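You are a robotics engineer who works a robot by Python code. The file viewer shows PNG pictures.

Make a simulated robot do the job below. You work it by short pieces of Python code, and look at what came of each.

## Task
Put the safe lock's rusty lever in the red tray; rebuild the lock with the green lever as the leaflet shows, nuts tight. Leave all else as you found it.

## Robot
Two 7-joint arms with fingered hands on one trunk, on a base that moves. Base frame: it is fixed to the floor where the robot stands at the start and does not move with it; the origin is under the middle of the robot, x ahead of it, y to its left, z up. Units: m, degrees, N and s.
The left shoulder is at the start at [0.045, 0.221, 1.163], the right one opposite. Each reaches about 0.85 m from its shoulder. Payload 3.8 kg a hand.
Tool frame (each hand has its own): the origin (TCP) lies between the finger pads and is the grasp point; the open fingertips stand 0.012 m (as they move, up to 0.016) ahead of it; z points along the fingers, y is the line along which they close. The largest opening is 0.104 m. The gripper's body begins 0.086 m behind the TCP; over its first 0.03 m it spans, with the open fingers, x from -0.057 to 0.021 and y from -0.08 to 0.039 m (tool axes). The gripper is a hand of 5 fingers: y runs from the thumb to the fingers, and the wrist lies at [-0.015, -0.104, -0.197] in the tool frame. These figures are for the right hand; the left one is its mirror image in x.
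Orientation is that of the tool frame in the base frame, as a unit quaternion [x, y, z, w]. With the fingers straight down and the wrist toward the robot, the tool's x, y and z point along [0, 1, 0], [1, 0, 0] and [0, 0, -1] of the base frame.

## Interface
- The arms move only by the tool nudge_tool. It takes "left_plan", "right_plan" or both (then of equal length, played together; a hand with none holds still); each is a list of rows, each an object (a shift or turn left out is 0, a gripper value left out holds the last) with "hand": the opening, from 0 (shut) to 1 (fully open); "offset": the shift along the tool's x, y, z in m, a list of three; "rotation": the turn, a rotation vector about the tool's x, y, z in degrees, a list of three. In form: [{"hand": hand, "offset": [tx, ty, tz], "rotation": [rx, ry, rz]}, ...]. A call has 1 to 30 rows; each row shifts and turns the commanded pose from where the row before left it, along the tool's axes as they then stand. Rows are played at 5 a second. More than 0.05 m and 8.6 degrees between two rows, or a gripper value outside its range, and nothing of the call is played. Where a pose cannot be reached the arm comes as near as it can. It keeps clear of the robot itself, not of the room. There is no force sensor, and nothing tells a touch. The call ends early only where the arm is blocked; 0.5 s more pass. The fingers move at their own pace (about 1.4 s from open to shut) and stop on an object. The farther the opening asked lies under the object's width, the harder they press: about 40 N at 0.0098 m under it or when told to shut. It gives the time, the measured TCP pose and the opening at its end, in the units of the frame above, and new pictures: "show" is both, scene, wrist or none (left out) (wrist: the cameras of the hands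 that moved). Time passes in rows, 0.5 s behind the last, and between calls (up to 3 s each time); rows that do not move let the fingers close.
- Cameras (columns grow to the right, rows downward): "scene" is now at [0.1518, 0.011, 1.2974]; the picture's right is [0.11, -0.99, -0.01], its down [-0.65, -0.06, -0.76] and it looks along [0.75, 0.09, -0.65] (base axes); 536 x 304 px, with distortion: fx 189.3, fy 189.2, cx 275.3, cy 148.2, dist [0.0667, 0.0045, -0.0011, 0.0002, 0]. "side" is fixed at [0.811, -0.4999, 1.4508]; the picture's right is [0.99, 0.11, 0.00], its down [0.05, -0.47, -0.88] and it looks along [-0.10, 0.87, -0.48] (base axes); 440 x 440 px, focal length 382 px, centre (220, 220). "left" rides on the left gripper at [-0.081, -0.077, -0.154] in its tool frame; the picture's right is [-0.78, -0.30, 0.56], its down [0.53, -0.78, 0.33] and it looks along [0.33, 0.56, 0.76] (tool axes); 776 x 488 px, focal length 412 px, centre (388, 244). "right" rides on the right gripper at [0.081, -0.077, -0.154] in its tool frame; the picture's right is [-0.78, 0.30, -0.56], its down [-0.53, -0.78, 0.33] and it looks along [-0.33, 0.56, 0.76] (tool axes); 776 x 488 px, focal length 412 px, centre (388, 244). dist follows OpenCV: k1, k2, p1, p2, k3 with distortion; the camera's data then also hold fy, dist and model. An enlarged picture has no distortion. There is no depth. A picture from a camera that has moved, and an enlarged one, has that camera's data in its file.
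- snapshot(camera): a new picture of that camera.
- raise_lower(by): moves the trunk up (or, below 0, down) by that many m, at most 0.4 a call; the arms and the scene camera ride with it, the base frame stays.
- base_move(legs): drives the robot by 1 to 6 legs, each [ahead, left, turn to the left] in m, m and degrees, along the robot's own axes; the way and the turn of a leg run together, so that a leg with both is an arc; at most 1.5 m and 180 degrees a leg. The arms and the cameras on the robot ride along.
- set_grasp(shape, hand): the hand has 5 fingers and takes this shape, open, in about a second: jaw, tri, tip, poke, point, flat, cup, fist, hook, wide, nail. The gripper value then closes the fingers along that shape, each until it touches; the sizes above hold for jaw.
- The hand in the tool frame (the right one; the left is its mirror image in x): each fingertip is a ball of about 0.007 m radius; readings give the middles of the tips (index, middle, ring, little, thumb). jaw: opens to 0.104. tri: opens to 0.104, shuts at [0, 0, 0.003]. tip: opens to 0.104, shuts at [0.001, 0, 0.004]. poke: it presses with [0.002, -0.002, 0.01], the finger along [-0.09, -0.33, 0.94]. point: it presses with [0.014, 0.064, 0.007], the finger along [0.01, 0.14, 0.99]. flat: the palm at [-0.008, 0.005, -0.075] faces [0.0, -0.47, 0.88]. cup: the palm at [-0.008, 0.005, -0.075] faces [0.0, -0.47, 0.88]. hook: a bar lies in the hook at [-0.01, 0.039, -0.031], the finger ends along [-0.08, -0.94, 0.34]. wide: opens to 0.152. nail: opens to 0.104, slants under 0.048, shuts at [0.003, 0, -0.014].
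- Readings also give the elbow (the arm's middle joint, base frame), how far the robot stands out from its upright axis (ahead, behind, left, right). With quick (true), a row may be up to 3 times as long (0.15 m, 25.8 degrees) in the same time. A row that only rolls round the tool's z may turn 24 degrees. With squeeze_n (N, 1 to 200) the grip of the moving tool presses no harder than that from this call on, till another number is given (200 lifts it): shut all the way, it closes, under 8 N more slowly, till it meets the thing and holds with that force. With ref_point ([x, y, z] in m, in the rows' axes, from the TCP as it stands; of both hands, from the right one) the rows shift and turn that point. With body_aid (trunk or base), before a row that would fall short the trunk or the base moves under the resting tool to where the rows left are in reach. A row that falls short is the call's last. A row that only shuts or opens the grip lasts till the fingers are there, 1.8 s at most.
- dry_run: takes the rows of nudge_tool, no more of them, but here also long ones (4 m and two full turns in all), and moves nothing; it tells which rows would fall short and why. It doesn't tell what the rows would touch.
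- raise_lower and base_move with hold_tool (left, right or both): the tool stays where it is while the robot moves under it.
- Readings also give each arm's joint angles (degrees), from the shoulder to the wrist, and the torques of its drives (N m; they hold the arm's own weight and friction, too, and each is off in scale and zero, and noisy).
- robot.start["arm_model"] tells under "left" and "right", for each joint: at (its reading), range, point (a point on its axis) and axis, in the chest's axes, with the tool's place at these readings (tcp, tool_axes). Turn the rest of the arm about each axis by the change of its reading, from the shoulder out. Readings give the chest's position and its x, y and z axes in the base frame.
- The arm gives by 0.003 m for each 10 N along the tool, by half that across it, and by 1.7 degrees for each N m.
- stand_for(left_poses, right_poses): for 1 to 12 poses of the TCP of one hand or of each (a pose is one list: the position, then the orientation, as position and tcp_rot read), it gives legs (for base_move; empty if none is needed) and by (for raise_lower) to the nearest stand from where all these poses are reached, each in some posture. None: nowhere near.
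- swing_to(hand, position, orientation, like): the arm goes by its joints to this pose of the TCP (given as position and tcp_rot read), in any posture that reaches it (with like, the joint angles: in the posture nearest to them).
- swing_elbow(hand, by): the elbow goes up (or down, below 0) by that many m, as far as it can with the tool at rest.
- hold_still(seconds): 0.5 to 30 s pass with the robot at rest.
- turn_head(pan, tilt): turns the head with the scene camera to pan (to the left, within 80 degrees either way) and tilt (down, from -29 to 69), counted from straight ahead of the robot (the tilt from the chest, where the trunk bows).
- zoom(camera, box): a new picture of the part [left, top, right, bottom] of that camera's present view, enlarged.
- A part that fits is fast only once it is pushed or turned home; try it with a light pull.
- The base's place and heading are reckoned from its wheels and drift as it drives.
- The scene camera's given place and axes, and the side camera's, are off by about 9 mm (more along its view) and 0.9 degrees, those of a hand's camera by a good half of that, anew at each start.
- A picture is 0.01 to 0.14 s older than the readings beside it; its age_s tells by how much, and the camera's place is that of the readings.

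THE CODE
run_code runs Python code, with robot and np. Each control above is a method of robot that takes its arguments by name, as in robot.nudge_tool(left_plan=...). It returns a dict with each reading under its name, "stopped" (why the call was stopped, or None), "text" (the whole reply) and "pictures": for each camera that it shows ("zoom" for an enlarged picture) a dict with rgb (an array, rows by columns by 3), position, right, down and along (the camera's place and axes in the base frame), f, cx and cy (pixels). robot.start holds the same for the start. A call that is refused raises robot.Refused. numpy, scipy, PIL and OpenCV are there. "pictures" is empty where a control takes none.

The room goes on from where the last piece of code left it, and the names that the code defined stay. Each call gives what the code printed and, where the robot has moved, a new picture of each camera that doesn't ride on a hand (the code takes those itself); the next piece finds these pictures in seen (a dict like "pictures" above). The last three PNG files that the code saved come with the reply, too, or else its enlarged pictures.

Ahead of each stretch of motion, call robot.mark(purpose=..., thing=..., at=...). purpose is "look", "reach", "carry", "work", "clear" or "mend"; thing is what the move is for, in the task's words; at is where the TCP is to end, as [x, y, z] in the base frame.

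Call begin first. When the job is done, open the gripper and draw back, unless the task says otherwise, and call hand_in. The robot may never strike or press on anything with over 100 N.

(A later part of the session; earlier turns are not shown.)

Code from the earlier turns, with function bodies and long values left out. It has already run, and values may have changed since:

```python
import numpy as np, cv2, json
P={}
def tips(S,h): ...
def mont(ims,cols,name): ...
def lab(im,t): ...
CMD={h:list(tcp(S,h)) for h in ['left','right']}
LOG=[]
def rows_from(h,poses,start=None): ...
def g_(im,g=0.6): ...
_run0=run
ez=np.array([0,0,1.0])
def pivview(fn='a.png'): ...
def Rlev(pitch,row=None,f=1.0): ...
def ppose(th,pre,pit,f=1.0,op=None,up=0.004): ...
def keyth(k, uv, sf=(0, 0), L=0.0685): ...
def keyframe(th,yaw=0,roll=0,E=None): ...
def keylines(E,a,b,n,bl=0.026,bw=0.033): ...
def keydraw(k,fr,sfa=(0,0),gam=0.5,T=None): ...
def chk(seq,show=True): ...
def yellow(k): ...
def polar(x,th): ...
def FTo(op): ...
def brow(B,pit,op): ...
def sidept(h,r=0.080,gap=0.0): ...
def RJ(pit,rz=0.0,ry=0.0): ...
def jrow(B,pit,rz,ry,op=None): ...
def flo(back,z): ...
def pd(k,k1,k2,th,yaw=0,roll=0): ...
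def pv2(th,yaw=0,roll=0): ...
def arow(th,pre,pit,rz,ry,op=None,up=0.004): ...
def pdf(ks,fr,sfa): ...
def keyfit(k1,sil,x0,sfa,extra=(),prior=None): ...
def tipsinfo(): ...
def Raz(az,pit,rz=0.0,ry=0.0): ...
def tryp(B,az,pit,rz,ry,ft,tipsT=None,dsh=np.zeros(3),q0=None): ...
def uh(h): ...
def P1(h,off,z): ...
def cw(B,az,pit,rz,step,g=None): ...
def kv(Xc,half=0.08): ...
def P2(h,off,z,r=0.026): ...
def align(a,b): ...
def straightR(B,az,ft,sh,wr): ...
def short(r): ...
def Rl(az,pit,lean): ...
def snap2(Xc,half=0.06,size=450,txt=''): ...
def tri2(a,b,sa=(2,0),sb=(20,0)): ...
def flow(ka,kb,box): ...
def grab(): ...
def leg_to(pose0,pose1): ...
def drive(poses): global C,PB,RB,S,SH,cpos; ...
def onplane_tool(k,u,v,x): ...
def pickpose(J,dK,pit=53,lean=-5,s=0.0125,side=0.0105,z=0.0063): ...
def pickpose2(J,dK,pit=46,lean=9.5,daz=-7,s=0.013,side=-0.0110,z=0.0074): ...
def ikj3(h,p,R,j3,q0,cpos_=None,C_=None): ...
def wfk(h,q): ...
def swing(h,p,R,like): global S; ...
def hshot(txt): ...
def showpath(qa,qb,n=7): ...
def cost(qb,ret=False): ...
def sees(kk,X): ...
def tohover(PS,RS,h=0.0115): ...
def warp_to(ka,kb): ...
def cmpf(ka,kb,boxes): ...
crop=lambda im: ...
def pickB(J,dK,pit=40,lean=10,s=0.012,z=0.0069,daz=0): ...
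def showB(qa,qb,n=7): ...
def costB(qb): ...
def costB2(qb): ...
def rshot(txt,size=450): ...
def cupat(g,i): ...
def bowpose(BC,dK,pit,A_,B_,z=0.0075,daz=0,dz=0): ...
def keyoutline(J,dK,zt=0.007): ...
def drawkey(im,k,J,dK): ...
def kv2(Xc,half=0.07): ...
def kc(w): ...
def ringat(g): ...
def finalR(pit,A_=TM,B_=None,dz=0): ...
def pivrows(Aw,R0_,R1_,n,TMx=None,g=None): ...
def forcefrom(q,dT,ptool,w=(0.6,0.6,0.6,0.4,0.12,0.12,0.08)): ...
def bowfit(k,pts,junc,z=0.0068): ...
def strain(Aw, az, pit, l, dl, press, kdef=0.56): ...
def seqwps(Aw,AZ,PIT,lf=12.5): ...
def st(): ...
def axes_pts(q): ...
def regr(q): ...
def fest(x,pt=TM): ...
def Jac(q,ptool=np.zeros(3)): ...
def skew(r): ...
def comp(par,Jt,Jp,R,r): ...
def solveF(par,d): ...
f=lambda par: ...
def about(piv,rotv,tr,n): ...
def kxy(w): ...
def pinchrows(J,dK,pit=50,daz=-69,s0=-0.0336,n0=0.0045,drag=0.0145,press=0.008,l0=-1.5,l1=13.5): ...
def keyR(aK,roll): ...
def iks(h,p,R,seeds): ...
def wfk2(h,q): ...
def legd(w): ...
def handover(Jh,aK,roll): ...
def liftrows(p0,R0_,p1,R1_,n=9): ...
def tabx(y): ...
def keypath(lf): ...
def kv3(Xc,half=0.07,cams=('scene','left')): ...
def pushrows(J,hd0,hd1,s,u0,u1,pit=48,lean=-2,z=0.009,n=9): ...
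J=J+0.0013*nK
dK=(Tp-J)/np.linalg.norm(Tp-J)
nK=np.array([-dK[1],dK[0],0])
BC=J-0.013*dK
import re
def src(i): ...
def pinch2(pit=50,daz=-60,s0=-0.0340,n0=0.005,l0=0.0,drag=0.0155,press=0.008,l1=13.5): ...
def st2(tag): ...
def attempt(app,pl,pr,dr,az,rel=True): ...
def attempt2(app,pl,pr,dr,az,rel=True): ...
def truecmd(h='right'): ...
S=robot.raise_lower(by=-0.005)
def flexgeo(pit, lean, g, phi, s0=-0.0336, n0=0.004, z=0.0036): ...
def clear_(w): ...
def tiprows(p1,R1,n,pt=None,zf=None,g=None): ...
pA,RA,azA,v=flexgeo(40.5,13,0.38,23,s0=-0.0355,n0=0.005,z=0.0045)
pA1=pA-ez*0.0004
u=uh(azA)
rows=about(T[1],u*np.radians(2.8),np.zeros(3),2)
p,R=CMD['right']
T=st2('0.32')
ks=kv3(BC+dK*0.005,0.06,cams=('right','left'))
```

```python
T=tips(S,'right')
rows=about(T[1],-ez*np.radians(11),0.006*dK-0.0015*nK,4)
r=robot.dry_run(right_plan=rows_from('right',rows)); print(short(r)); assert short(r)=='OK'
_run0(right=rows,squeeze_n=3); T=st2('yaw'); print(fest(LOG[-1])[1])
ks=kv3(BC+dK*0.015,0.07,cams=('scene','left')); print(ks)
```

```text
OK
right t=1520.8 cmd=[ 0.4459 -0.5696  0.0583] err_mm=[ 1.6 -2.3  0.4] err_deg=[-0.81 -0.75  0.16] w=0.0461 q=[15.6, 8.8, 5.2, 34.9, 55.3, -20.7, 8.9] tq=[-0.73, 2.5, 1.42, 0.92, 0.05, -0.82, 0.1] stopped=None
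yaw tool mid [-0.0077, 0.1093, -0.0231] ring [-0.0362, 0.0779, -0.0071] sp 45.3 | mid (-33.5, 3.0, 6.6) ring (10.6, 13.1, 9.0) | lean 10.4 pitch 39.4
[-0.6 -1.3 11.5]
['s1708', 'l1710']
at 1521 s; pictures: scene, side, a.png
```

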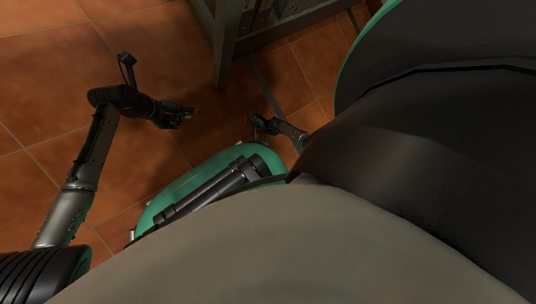

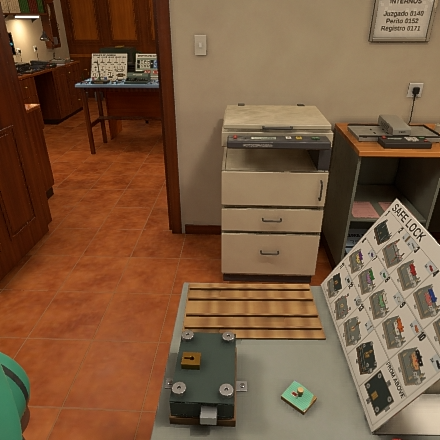

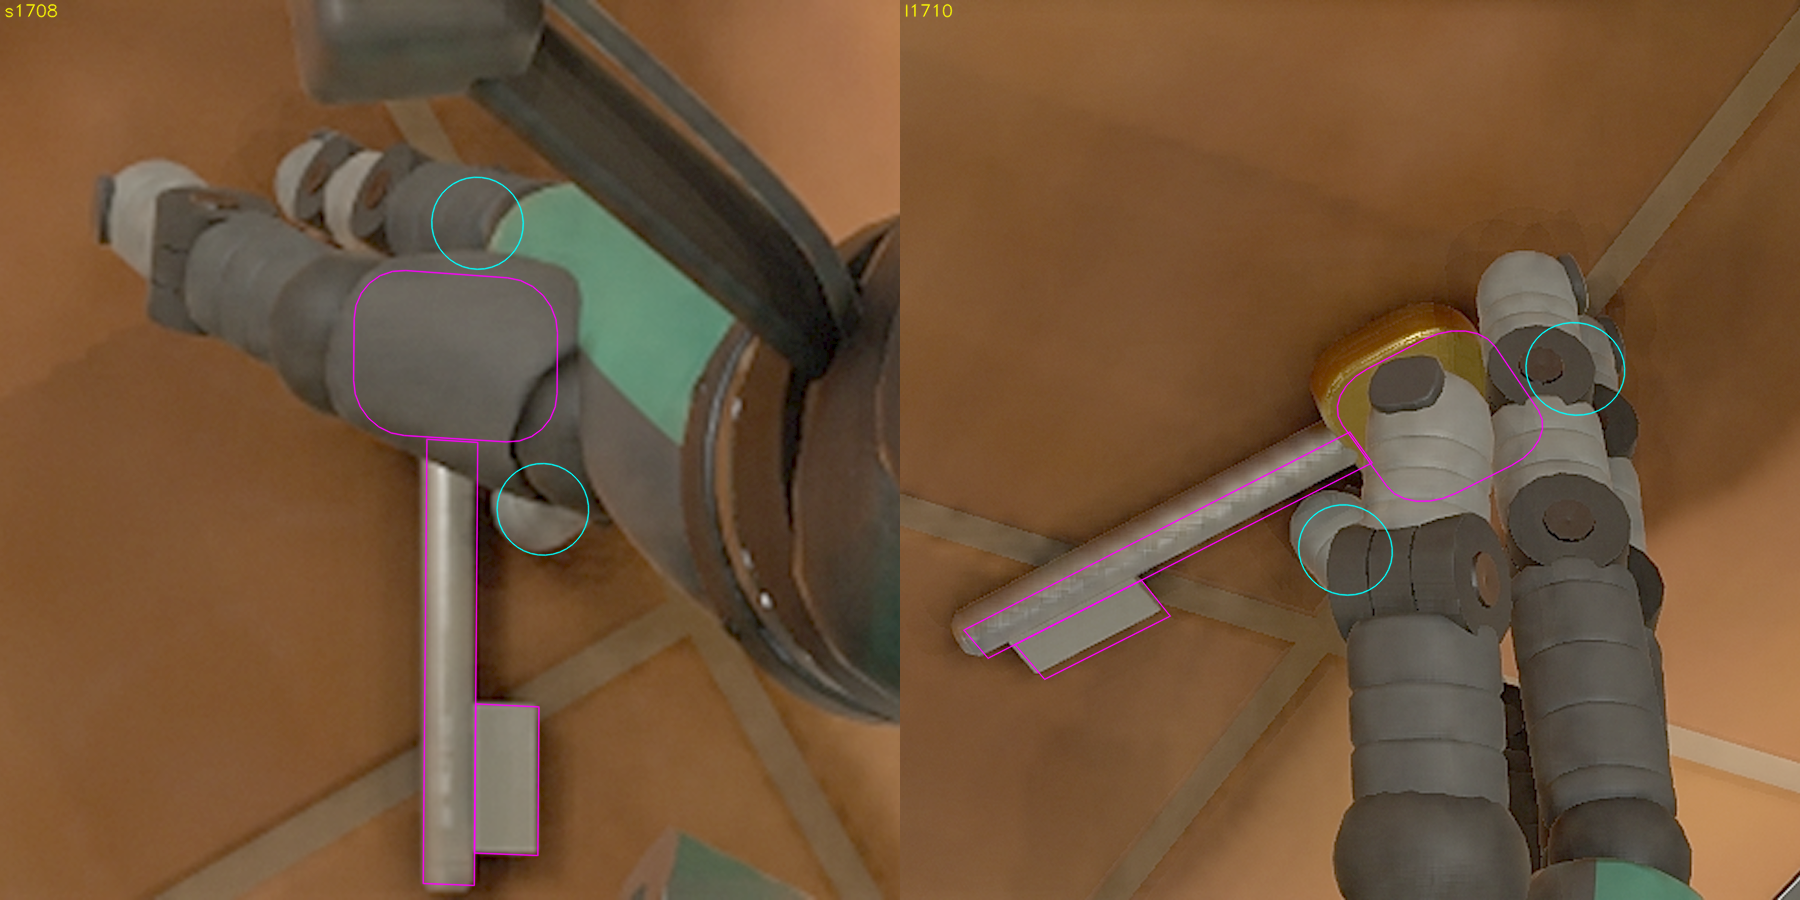

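```python
T=tips(S,'right'); u=uh(azA-11)
rows=about(T[1],-ez*np.radians(3.0)-u*np.radians(2.6),0.0004*dK,2)
rows+=[rows[-1],(rows[-1][0],rows[-1][1],0.40)]
_run0(right=rows,squeeze_n=3); T=st2('near'); print(fest(LOG[-1])[1],np.array(S['right_fingertips']))
ks=kv3(BC+dK*0.015,0.07,cams=('scene','left')); print(ks)
```

```text
right t=1528.9 cmd=[ 0.448  -0.5677  0.0583] err_mm=[ 3.3 -3.9 -1.5] err_deg=[-2.25 -0.59 -0.13] w=0.0449 q=[15.6, 8.0, 7.4, 33.3, 63.4, -18.5, 1.3] tq=[-0.38, 0.91, 0.81, 0.61, 0.05, -0.87, 0.11] stopped=None
near tool mid [-0.008, 0.1071, -0.0211] ring [-0.0354, 0.0771, -0.0076] sp 42.8 | mid (-33.0, 3.7, 6.4) ring (9.0, 12.0, 8.5) | lean 12.1 pitch 38.3
[-2.1 -1.4 16.4] [[ 0.018   0.0932 -0.0225]
 [-0.008   0.1071 -0.0211]
 [-0.0354  0.0771 -0.0076]
 [-0.0618  0.0703 -0.0319]
 [ 0.0494  0.0433 -0.0363]]
['s1712', 'l1714']
at 1529 s; pictures: scene, side, a.png
```

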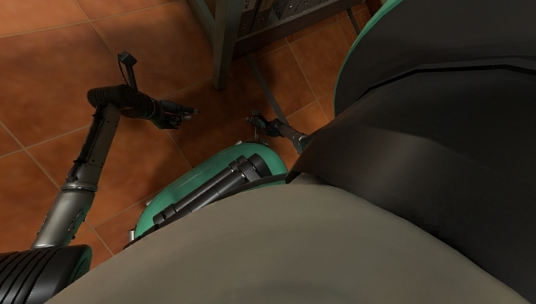

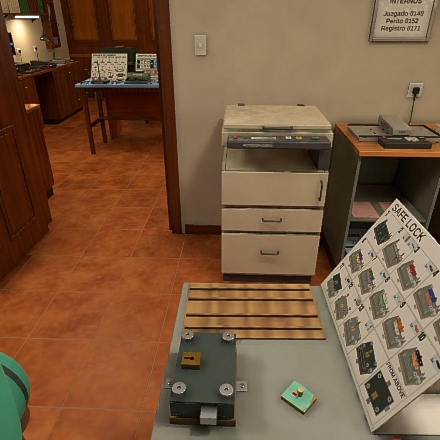

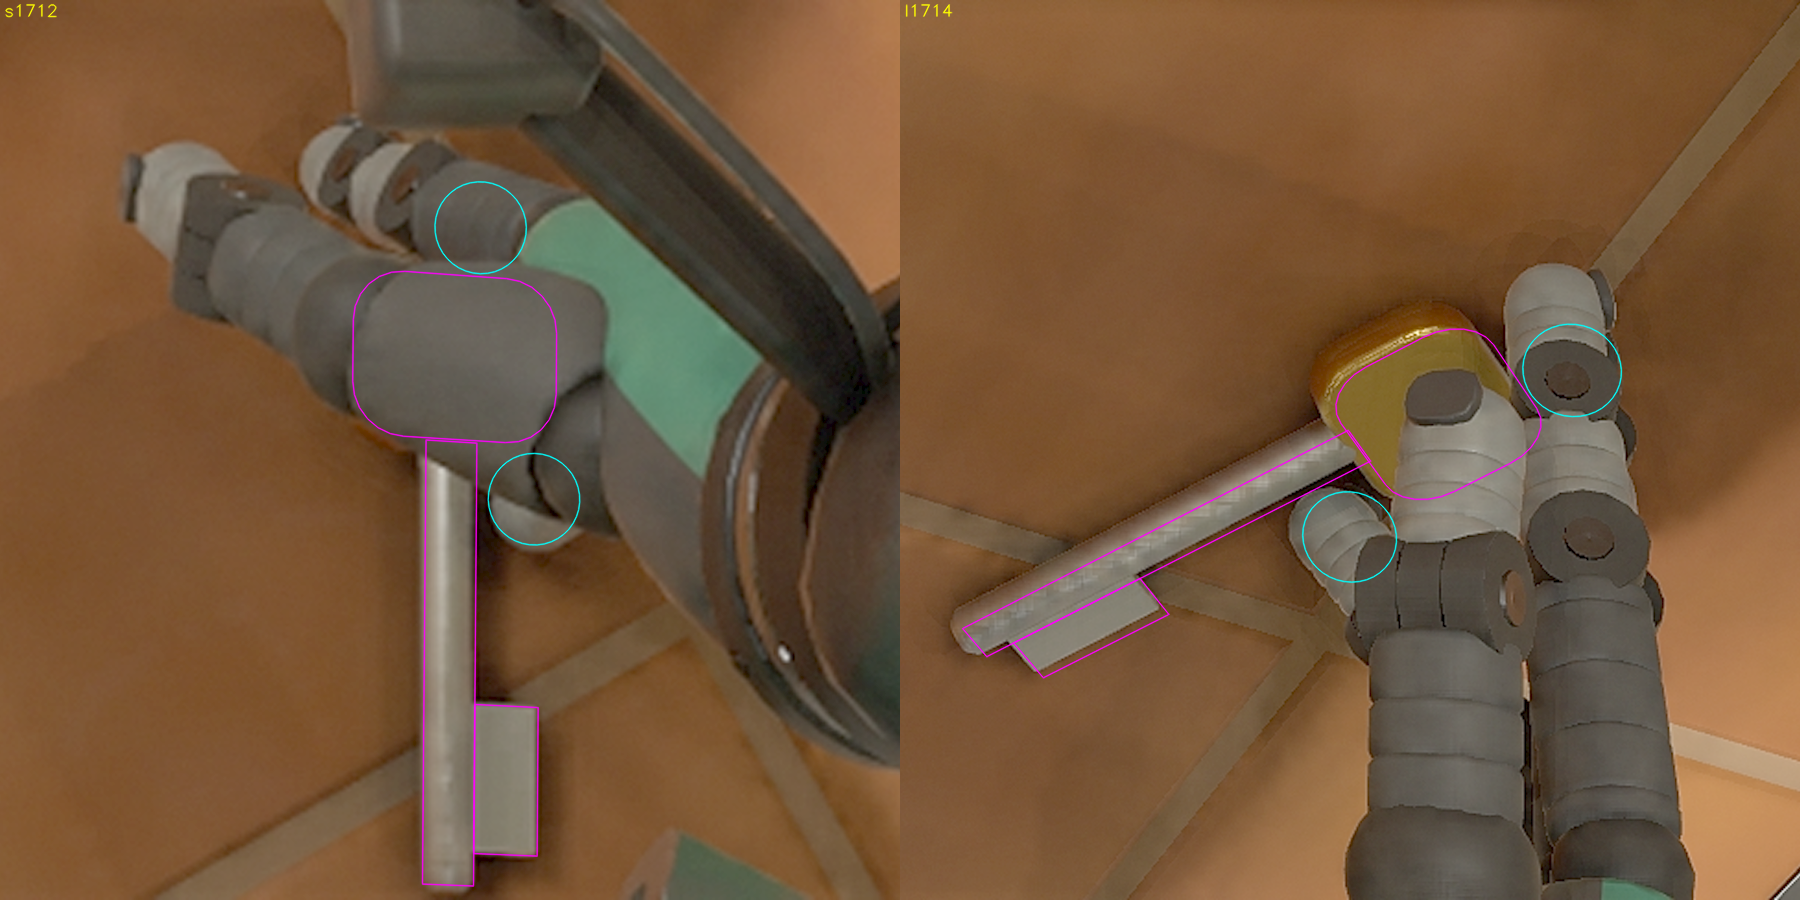

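```python
ks=kv3(J+0.004*dK+0.008*nK,0.028,cams=('scene','left')); import shutil; shutil.copy('a.png','b.png')
T=tips(S,'right'); u=uh(azA-14)
rows=about(T[1],ez*np.radians(17.0)+u*np.radians(2.5),-0.002*dK,3)
_run0(right=rows,squeeze_n=3); T=st2('out'); print(fest(LOG[-1])[1],np.array(S['right_fingertips'])[:4].tolist())
if kxy(T[2])[1]>0.022:
    p,R=CMD['right']; t0=S['time']
    _run0(right=[(p+ez*0.0004,R,1.0)]); T=st2('rel'); print(S['time']-t0,np.array(S['right_fingertips'])[:4].tolist())
ks=kv3(BC+dK*0.015,0.07,cams=('scene','left')); print(ks)
```

```text
right t=1533.8 cmd=[ 0.4289 -0.5872  0.059 ] err_mm=[ 1.8 -1.  -0.9] err_deg=[-1.13 -1.03 -0.29] w=0.0452 q=[16.4, 11.5, 3.0, 32.3, 61.3, -23.3, -7.8] tq=[0.26, 3.88, 1.63, 1.28, -0.1, -0.02, 0.09] stopped=None
out tool mid [-0.0098, 0.1088, -0.021] ring [-0.035, 0.0757, -0.0052] sp 44.5 | mid (-32.2, 4.9, 4.4) ring (8.7, 21.8, 8.6) | lean 10.2 pitch 39.4
[-2.1  0.2 11.1] [[0.018, 0.0932, -0.0225], [-0.0098, 0.1088, -0.021], [-0.035, 0.0757, -0.0052], [-0.0618, 0.0703, -0.0319]]
['s1720', 'l1722']
at 1534 s; pictures: scene, side, b.png, a.png
```

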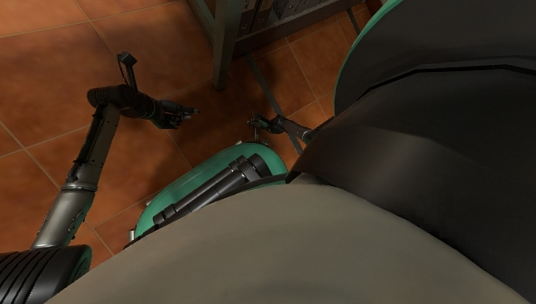

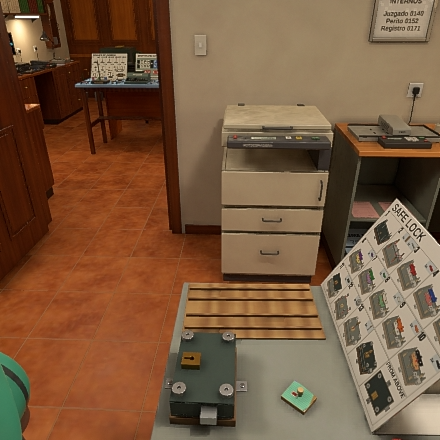

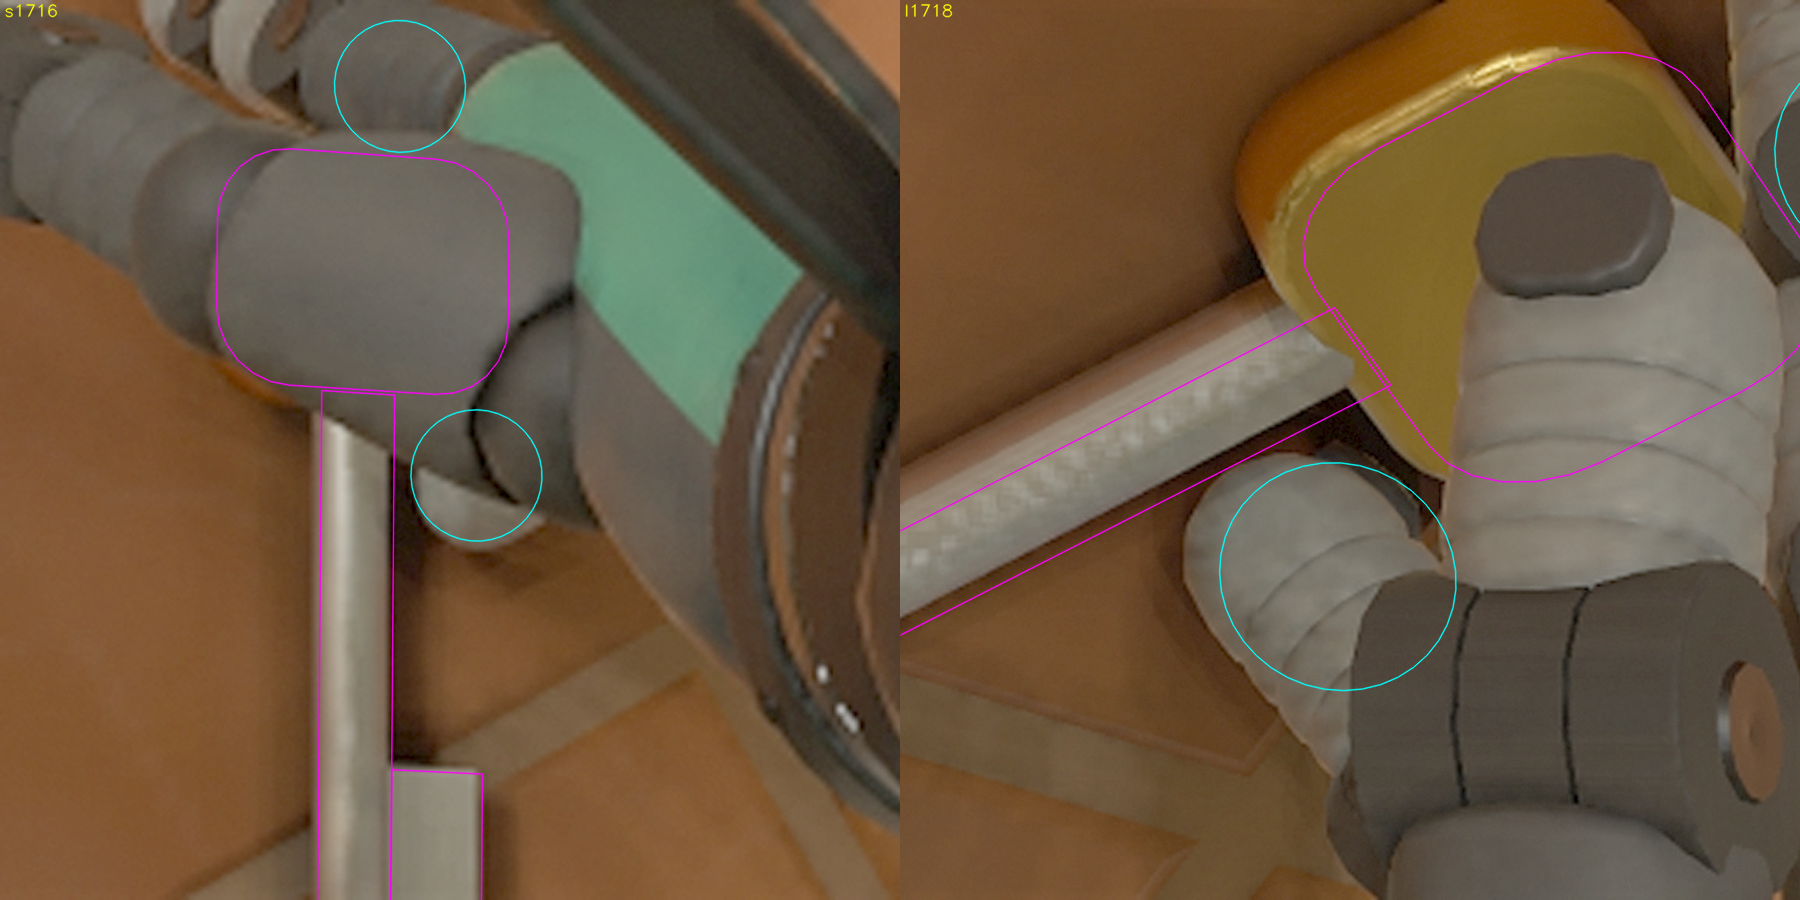

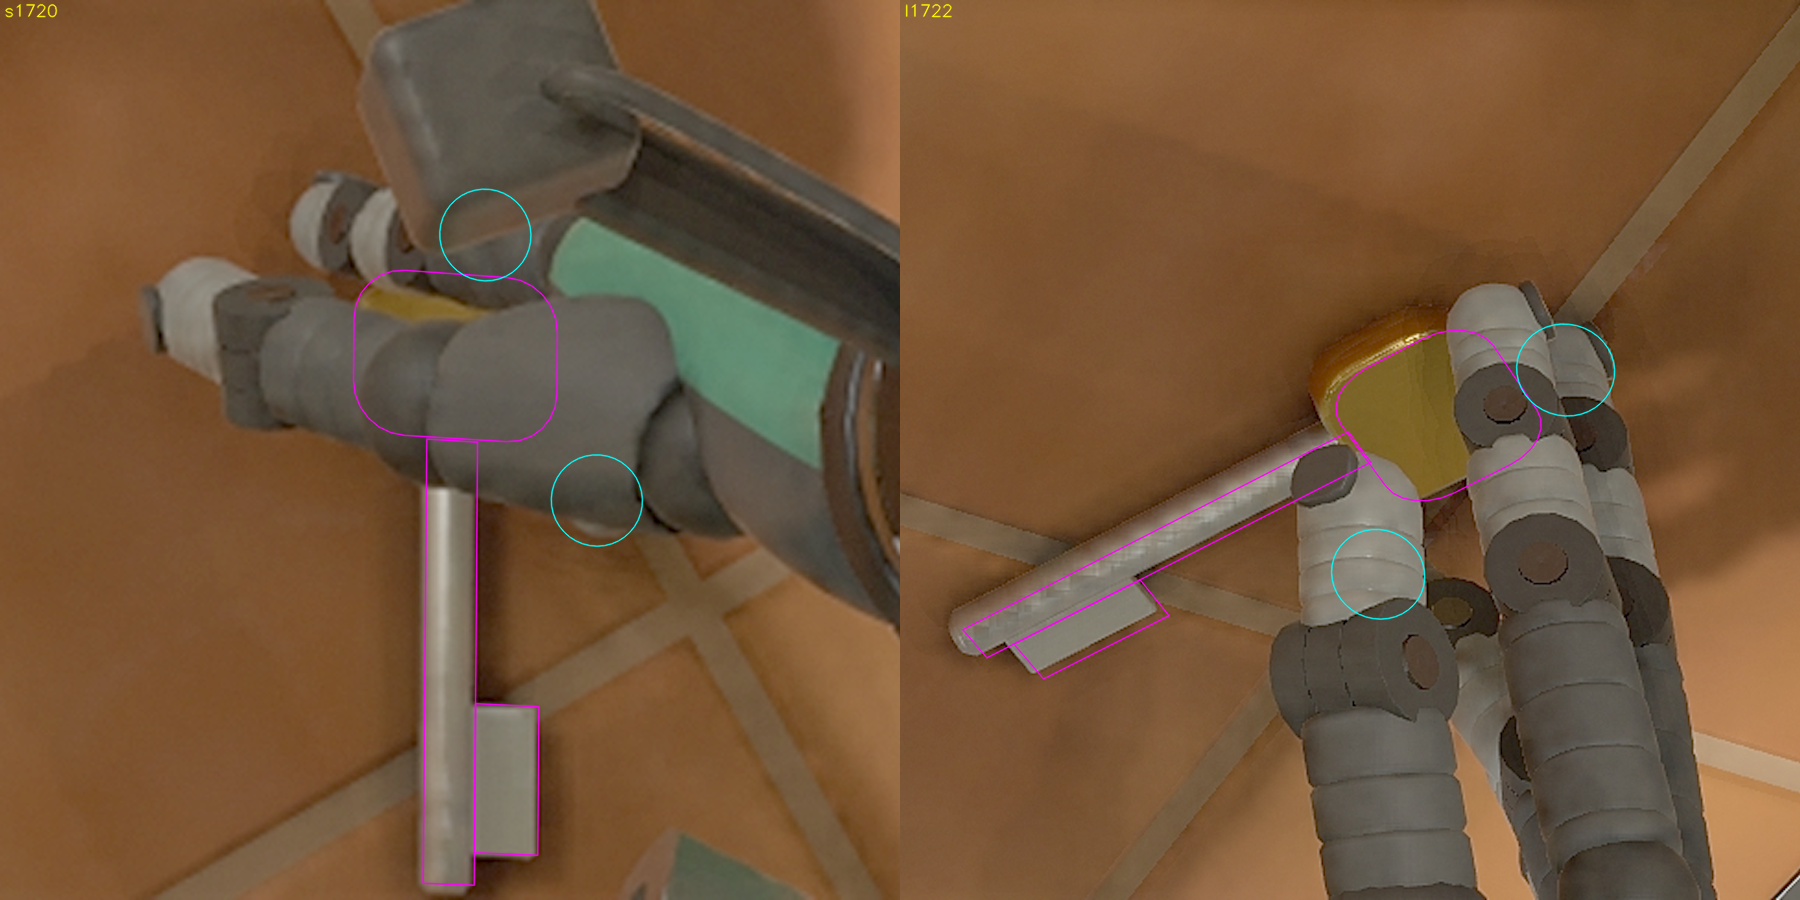

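```python
p,R=CMD['right']; t0=S['time']
_run0(right=[(p+ez*0.0006,R,1.0)]); T=st2('rel'); print(S['time']-t0,np.array(S['right_fingertips']).tolist())
ks=kv3(BC+dK*0.015,0.07,cams=('scene','left')); print(ks)
```

```text
right t=1537.4 cmd=[ 0.4289 -0.5872  0.0596] err_mm=[ 1.2 -0.1 -0.6] err_deg=[-0.8  -0.82 -0.08] w=0.0573 q=[16.7, 11.5, 3.0, 31.9, 61.6, -23.5, -8.1] tq=[0.88, 4.57, 2.51, 1.86, 0.02, 0.73, 0.09] stopped=None
rel tool mid [-0.0084, 0.1095, -0.024] ring [-0.0388, 0.1019, -0.0279] sp 31.6 | mid (-33.7, 3.4, 6.7) ring (-22.9, 33.0, 9.0) | lean 10.3 pitch 39.8
3.6000000000001364 [[0.0199, 0.0996, -0.0271], [-0.0084, 0.1095, -0.024], [-0.0388, 0.1019, -0.0279], [-0.0648, 0.0763, -0.0397], [0.054, 0.0396, -0.0347]]
['s1724', 'l1726']
at 1537 s; pictures: scene, side, a.png
```

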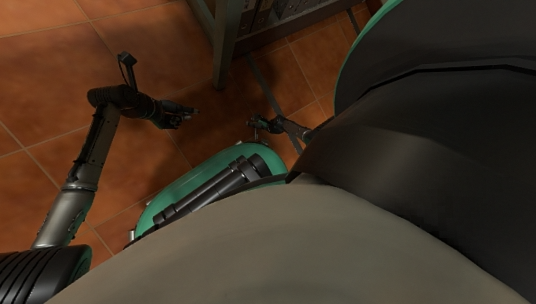

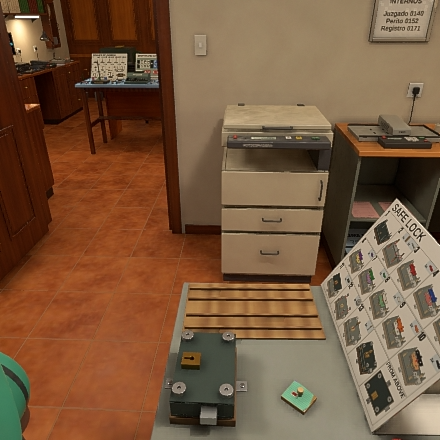

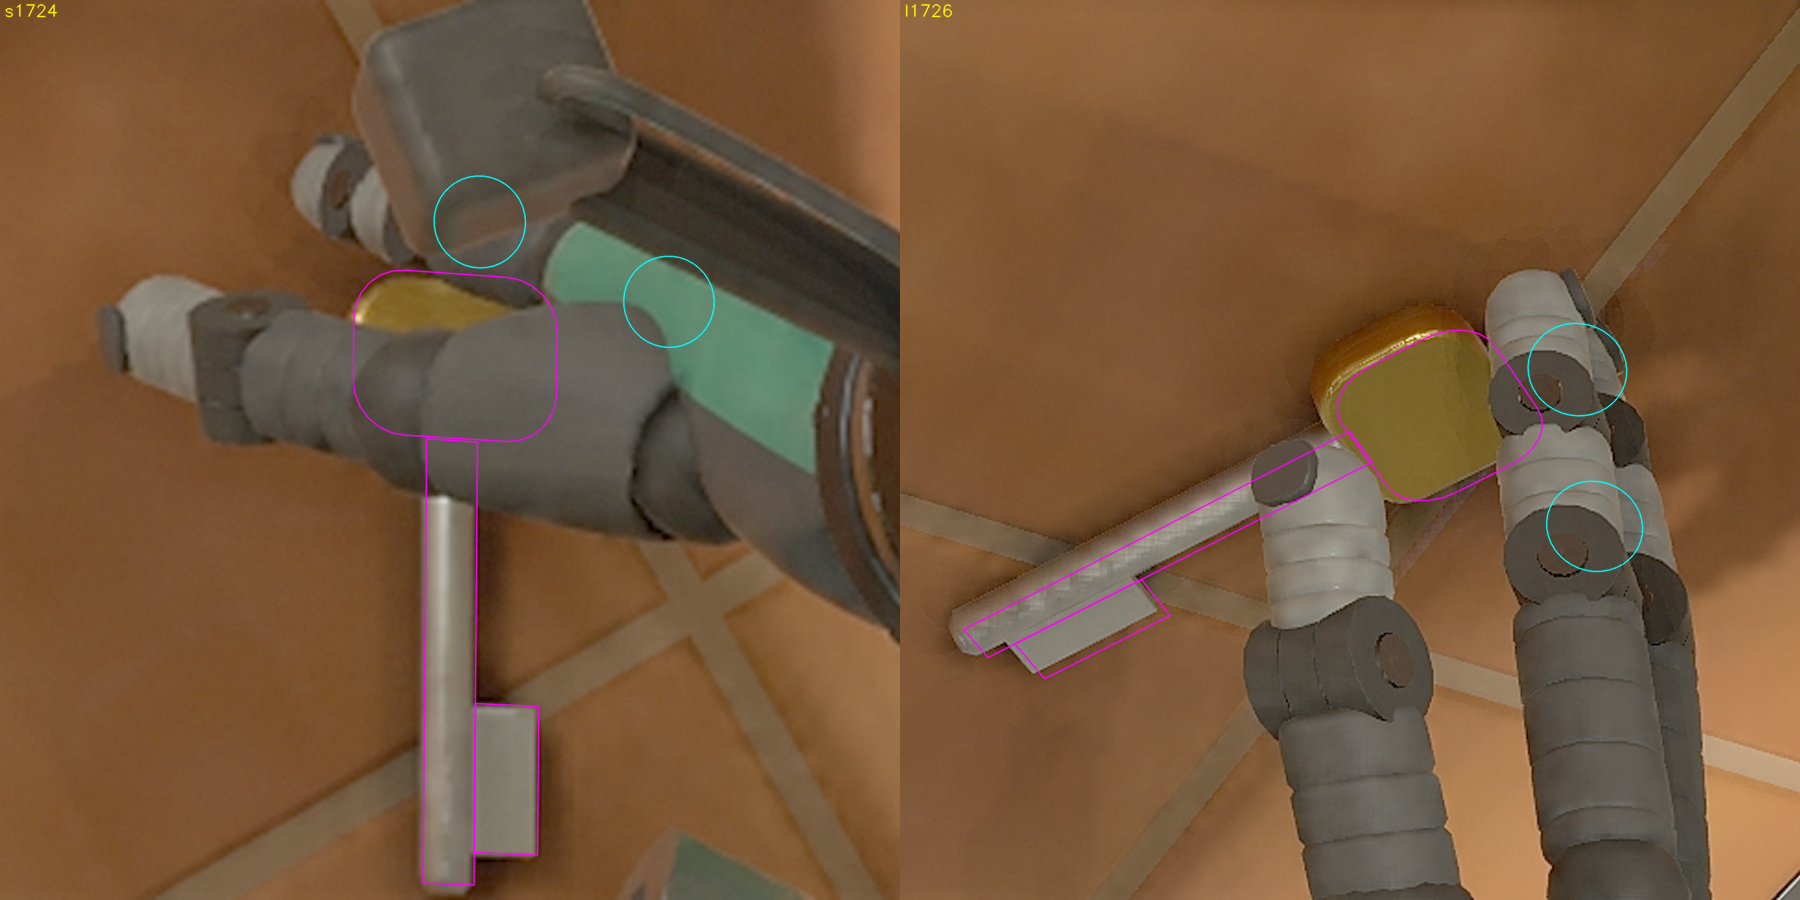

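```python
keys=[k for k in P if re.match(r'r\d+$',k)]
nums=sorted(int(k[1:]) for k in keys); print([n for n in nums if 1150<n<1570])
def pm(ks,n,fn,size=440):
    ims=[]
    for k in ks:
        im=np.asarray(P[k]['rgb']).astype(np.uint8); h,w=im.shape[:2]; s=size/max(h,w); im=cv2.resize(im,None,fx=s,fy=s,interpolation=cv2.INTER_AREA if s<1 else cv2.INTER_CUBIC)
        c=np.zeros((size,size,3),np.uint8); c[:im.shape[0],:im.shape[1]]=im[:size,:size]; c=np.ascontiguousarray(g_(c,0.6)); lab(c,k); ims.append(c)
    while len(ims)%n: ims.append(np.zeros_like(ims[0]))
    mont(ims,n,fn)
pm(['r%d'%n for n in nums if 1400<=n<=1445][:12],4,'a.png')
pm(['r%d'%n for n in nums if 1465<=n<=1565][:16],4,'b.png')
```

```text
[1151, 1152, 1155, 1158, 1159, 1162, 1163, 1166, 1167, 1170, 1171, 1172, 1173, 1176, 1177, 1178, 1179, 1182, 1183, 1186, 1187, 1188, 1195, 1196, 1197, 1198, 1201, 1202, 1203, 1204, 1207, 1208, 1209, 1210, 1213, 1214, 1215, 1216, 1217, 1218, 1221, 1222, 1223, 1224, 1227, 1228, 1229, 1230, 1233, 1234, 1235, 1236, 1239, 1240, 1241, 1242, 1245, 1246, 1247, 1248, 1251, 1252, 1253, 1254, 1257, 1258, 1259, 1260, 1263, 1264, 1265, 1266, 1271, 1272, 1273, 1274, 1277, 1278, 1279, 1280, 1283, 1284, 1285, 1286, 1289, 1290, 1291, 1292, 1295, 1296, 1299, 1300, 1301, 1302, 1305, 1306, 1307, 1308, 1311, 1312, 1313, 1314, 1317, 1318, 1319, 1320, 1323, 1324, 1325, 1326, 1329, 1330, 1331, 1332, 1335, 1336, 1337, 1338, 1341, 1342, 1343, 1344, 1347, 1348, 1349, 1350, 1353, 1354, 1355, 1356, 1359, 1360, 1361, 1362, 1365, 1366, 1367, 1368, 1373, 1374, 1377, 1378, 1381, 1386, 1387, 1390, 1391, 1394, 1395, 1396, 1399, 1400, 1403, 1404, 1407, 1408, 1411, 1412, 1415, 1416, 1419, 1420, 1423, 1424, 1427, 1428, 1431, 1432, 1433, 1434, 1435, 1436, 1437, 1438, 1441, 1442, 1443, 1444, 1447, 1448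, 1451, 1452, 1455, 1456, 1459, 1460, 1463, 1464, 1467, 1468, 1471, 1472, 1475, 1476, 1479, 1480, 1483, 1484, 1487, 1488, 1491, 1492, 1495, 1496, 1499, 1500, 1503, 1504, 1507, 1508, 1511, 1512, 1515, 1516, 1519, 1520, 1523, 1524, 1527, 1528, 1531, 1532, 1535, 1536, 1539, 1540, 1543, 1544, 1545, 1546, 1547, 1548, 1549, 1550, 1553, 1554, 1559, 1565, 1566, 1569]
at 1537 s; pictures: a.png, b.png
```

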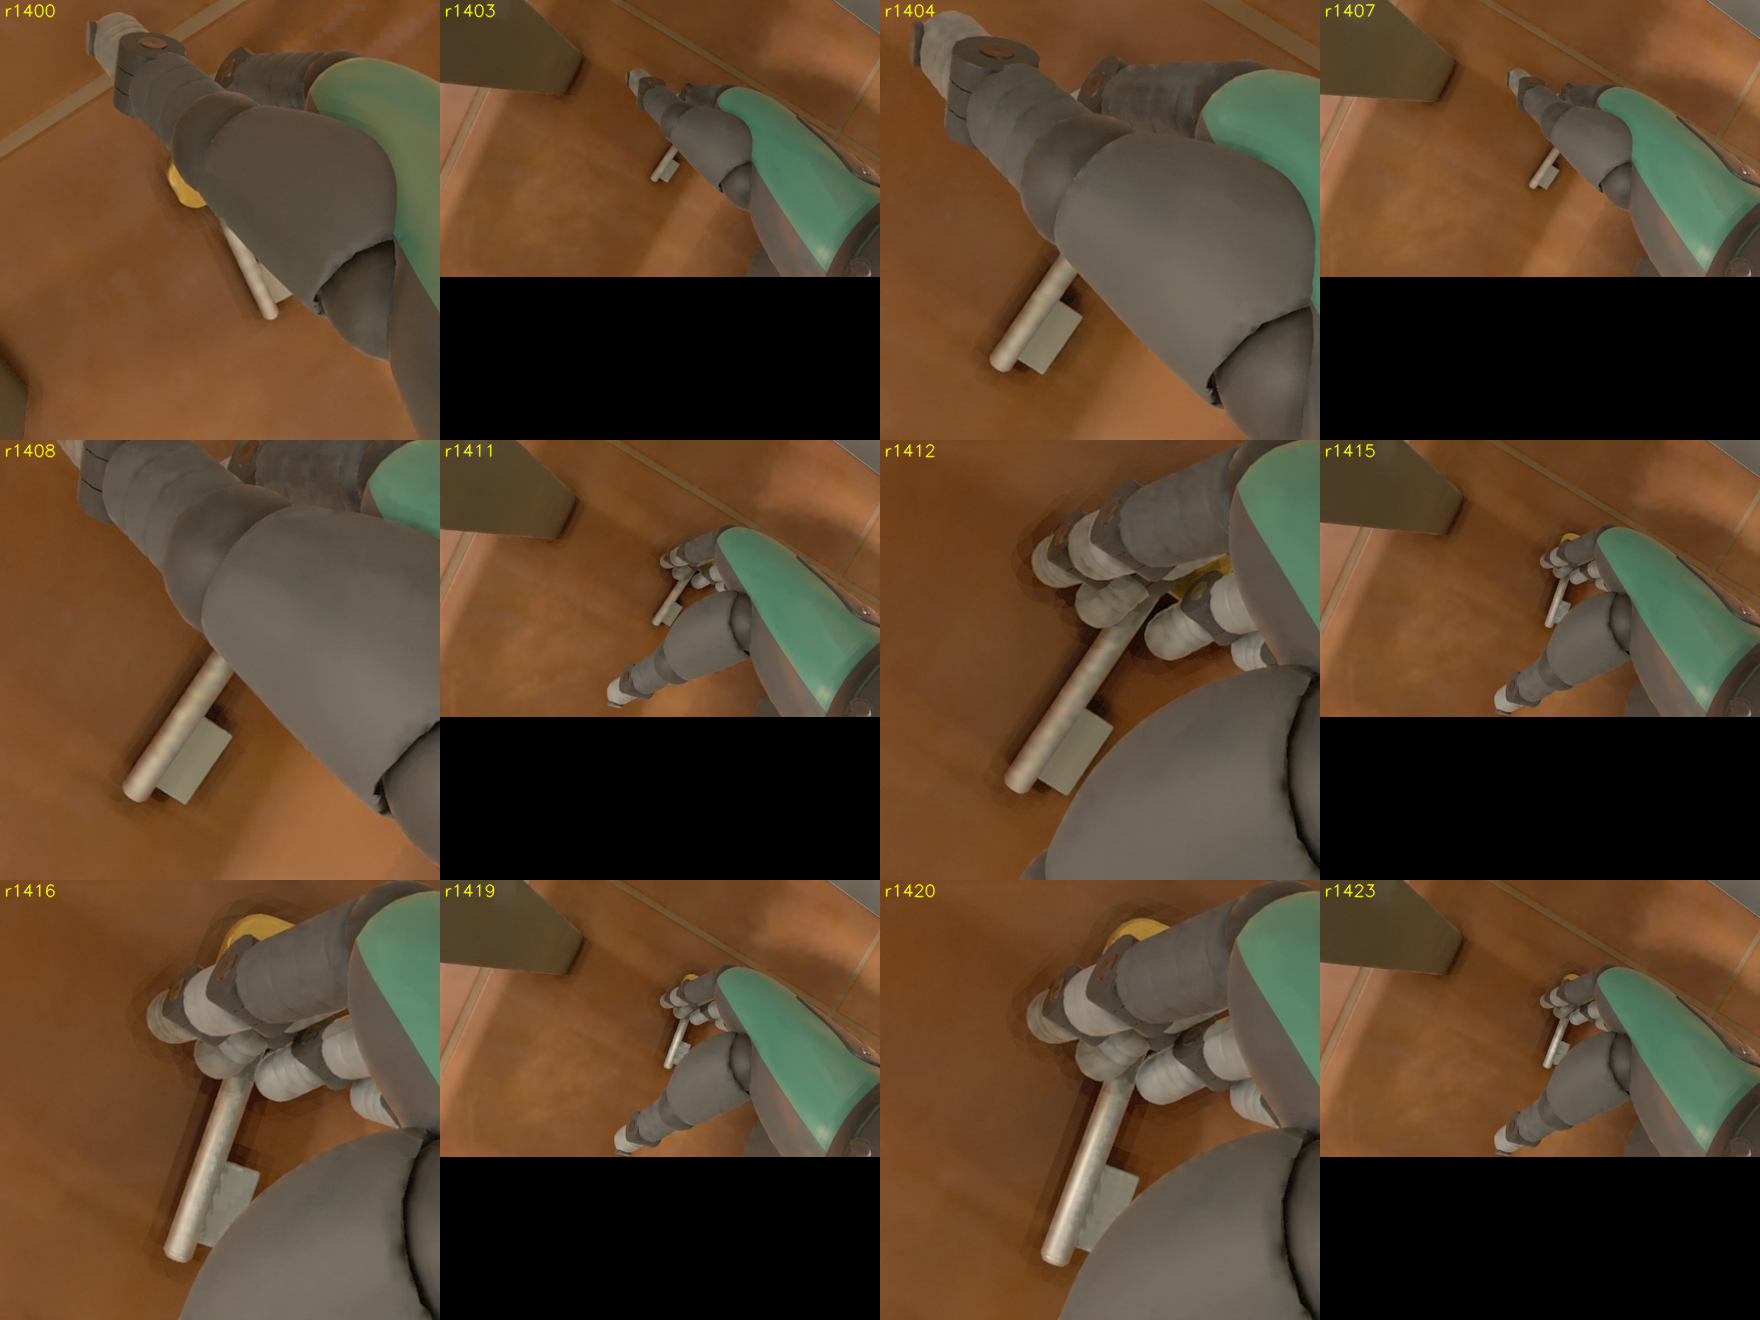

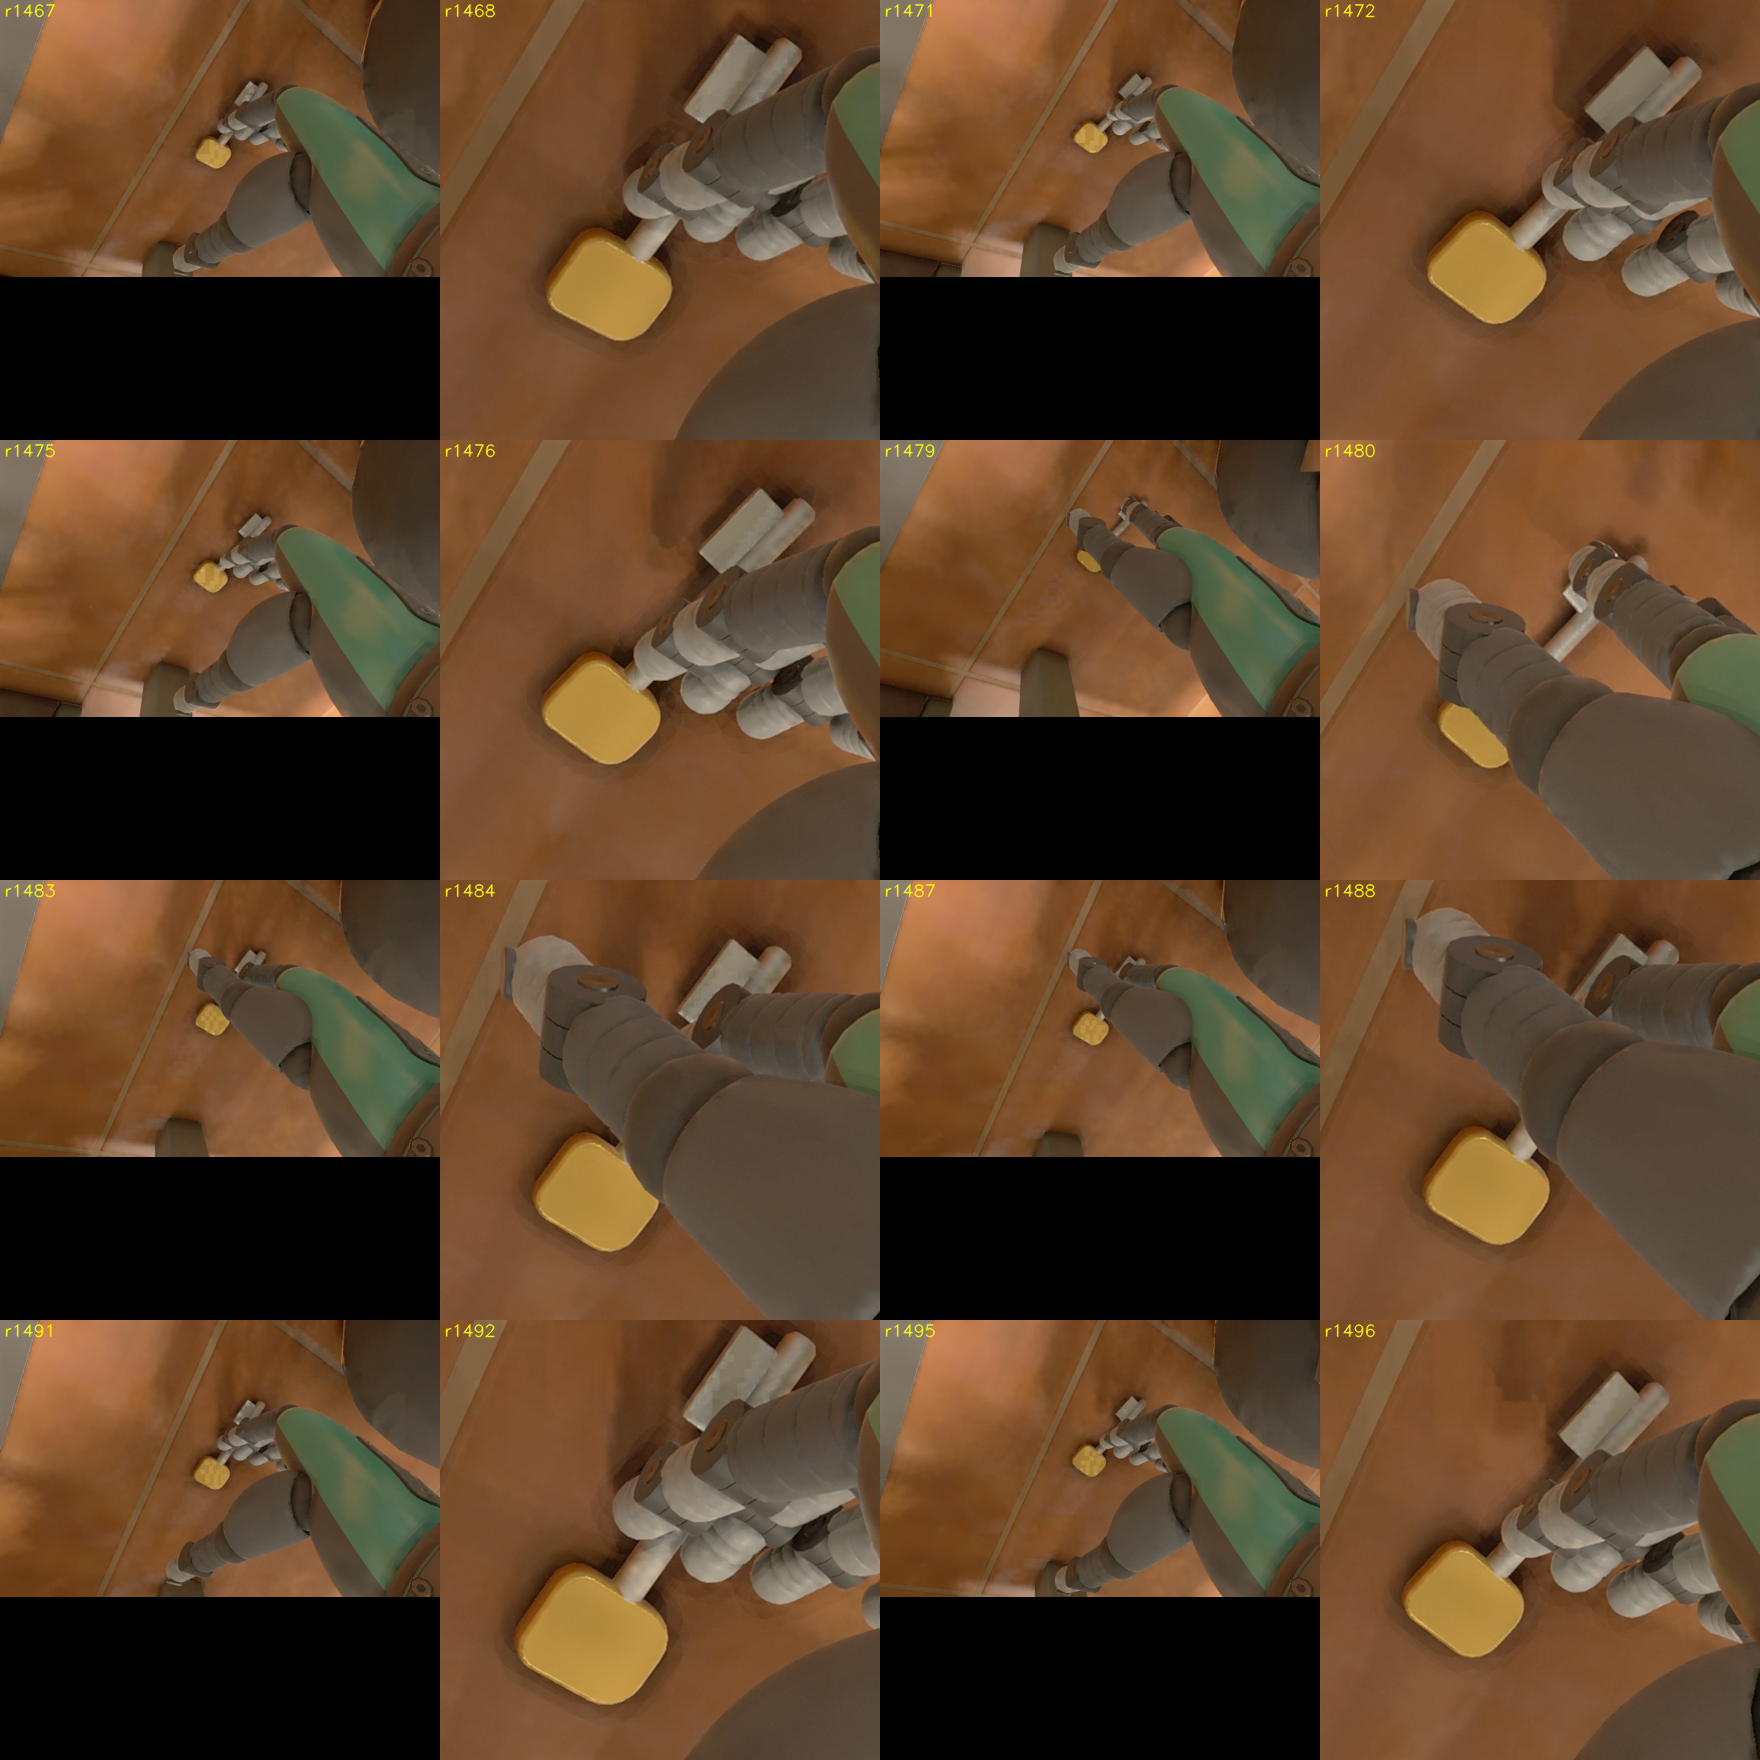

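```python
pm(['r%d'%n for n in (1412,1416,1420,1424,1428,1432,1434,1436,1437,1438,1442,1444)],4,'a.png')
pm(['r%d'%n for n in (1536,1540,1544,1546,1548,1550,1554,1566)],4,'b.png')
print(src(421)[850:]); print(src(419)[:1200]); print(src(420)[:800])
```

```text
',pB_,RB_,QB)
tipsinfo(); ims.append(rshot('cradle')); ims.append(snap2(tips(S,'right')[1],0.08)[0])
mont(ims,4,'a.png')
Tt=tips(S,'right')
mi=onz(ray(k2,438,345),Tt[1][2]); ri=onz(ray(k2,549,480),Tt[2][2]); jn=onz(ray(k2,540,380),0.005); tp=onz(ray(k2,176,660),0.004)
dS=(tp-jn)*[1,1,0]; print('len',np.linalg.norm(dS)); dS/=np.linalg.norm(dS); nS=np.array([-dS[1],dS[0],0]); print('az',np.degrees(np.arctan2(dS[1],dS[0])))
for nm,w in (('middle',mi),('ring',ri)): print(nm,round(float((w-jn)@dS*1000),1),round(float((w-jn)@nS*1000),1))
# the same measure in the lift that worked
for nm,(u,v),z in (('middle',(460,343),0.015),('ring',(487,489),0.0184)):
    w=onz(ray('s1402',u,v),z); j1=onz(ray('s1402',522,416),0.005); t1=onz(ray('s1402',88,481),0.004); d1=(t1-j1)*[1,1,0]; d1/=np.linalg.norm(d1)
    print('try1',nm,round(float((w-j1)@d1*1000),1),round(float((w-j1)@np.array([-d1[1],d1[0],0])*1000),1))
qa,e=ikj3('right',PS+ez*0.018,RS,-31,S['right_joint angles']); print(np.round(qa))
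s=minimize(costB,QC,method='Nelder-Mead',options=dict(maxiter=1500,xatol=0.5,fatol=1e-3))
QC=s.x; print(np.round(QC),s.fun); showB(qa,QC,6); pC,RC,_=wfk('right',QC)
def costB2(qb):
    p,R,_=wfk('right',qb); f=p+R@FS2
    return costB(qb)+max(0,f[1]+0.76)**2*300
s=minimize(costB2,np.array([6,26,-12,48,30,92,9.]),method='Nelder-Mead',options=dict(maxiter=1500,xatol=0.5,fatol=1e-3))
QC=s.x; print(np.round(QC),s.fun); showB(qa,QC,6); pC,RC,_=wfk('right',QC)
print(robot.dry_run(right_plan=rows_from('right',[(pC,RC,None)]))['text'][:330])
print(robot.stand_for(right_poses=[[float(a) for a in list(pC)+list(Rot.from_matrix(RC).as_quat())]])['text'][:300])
at 1537 s; pictures: a.png, b.png
```

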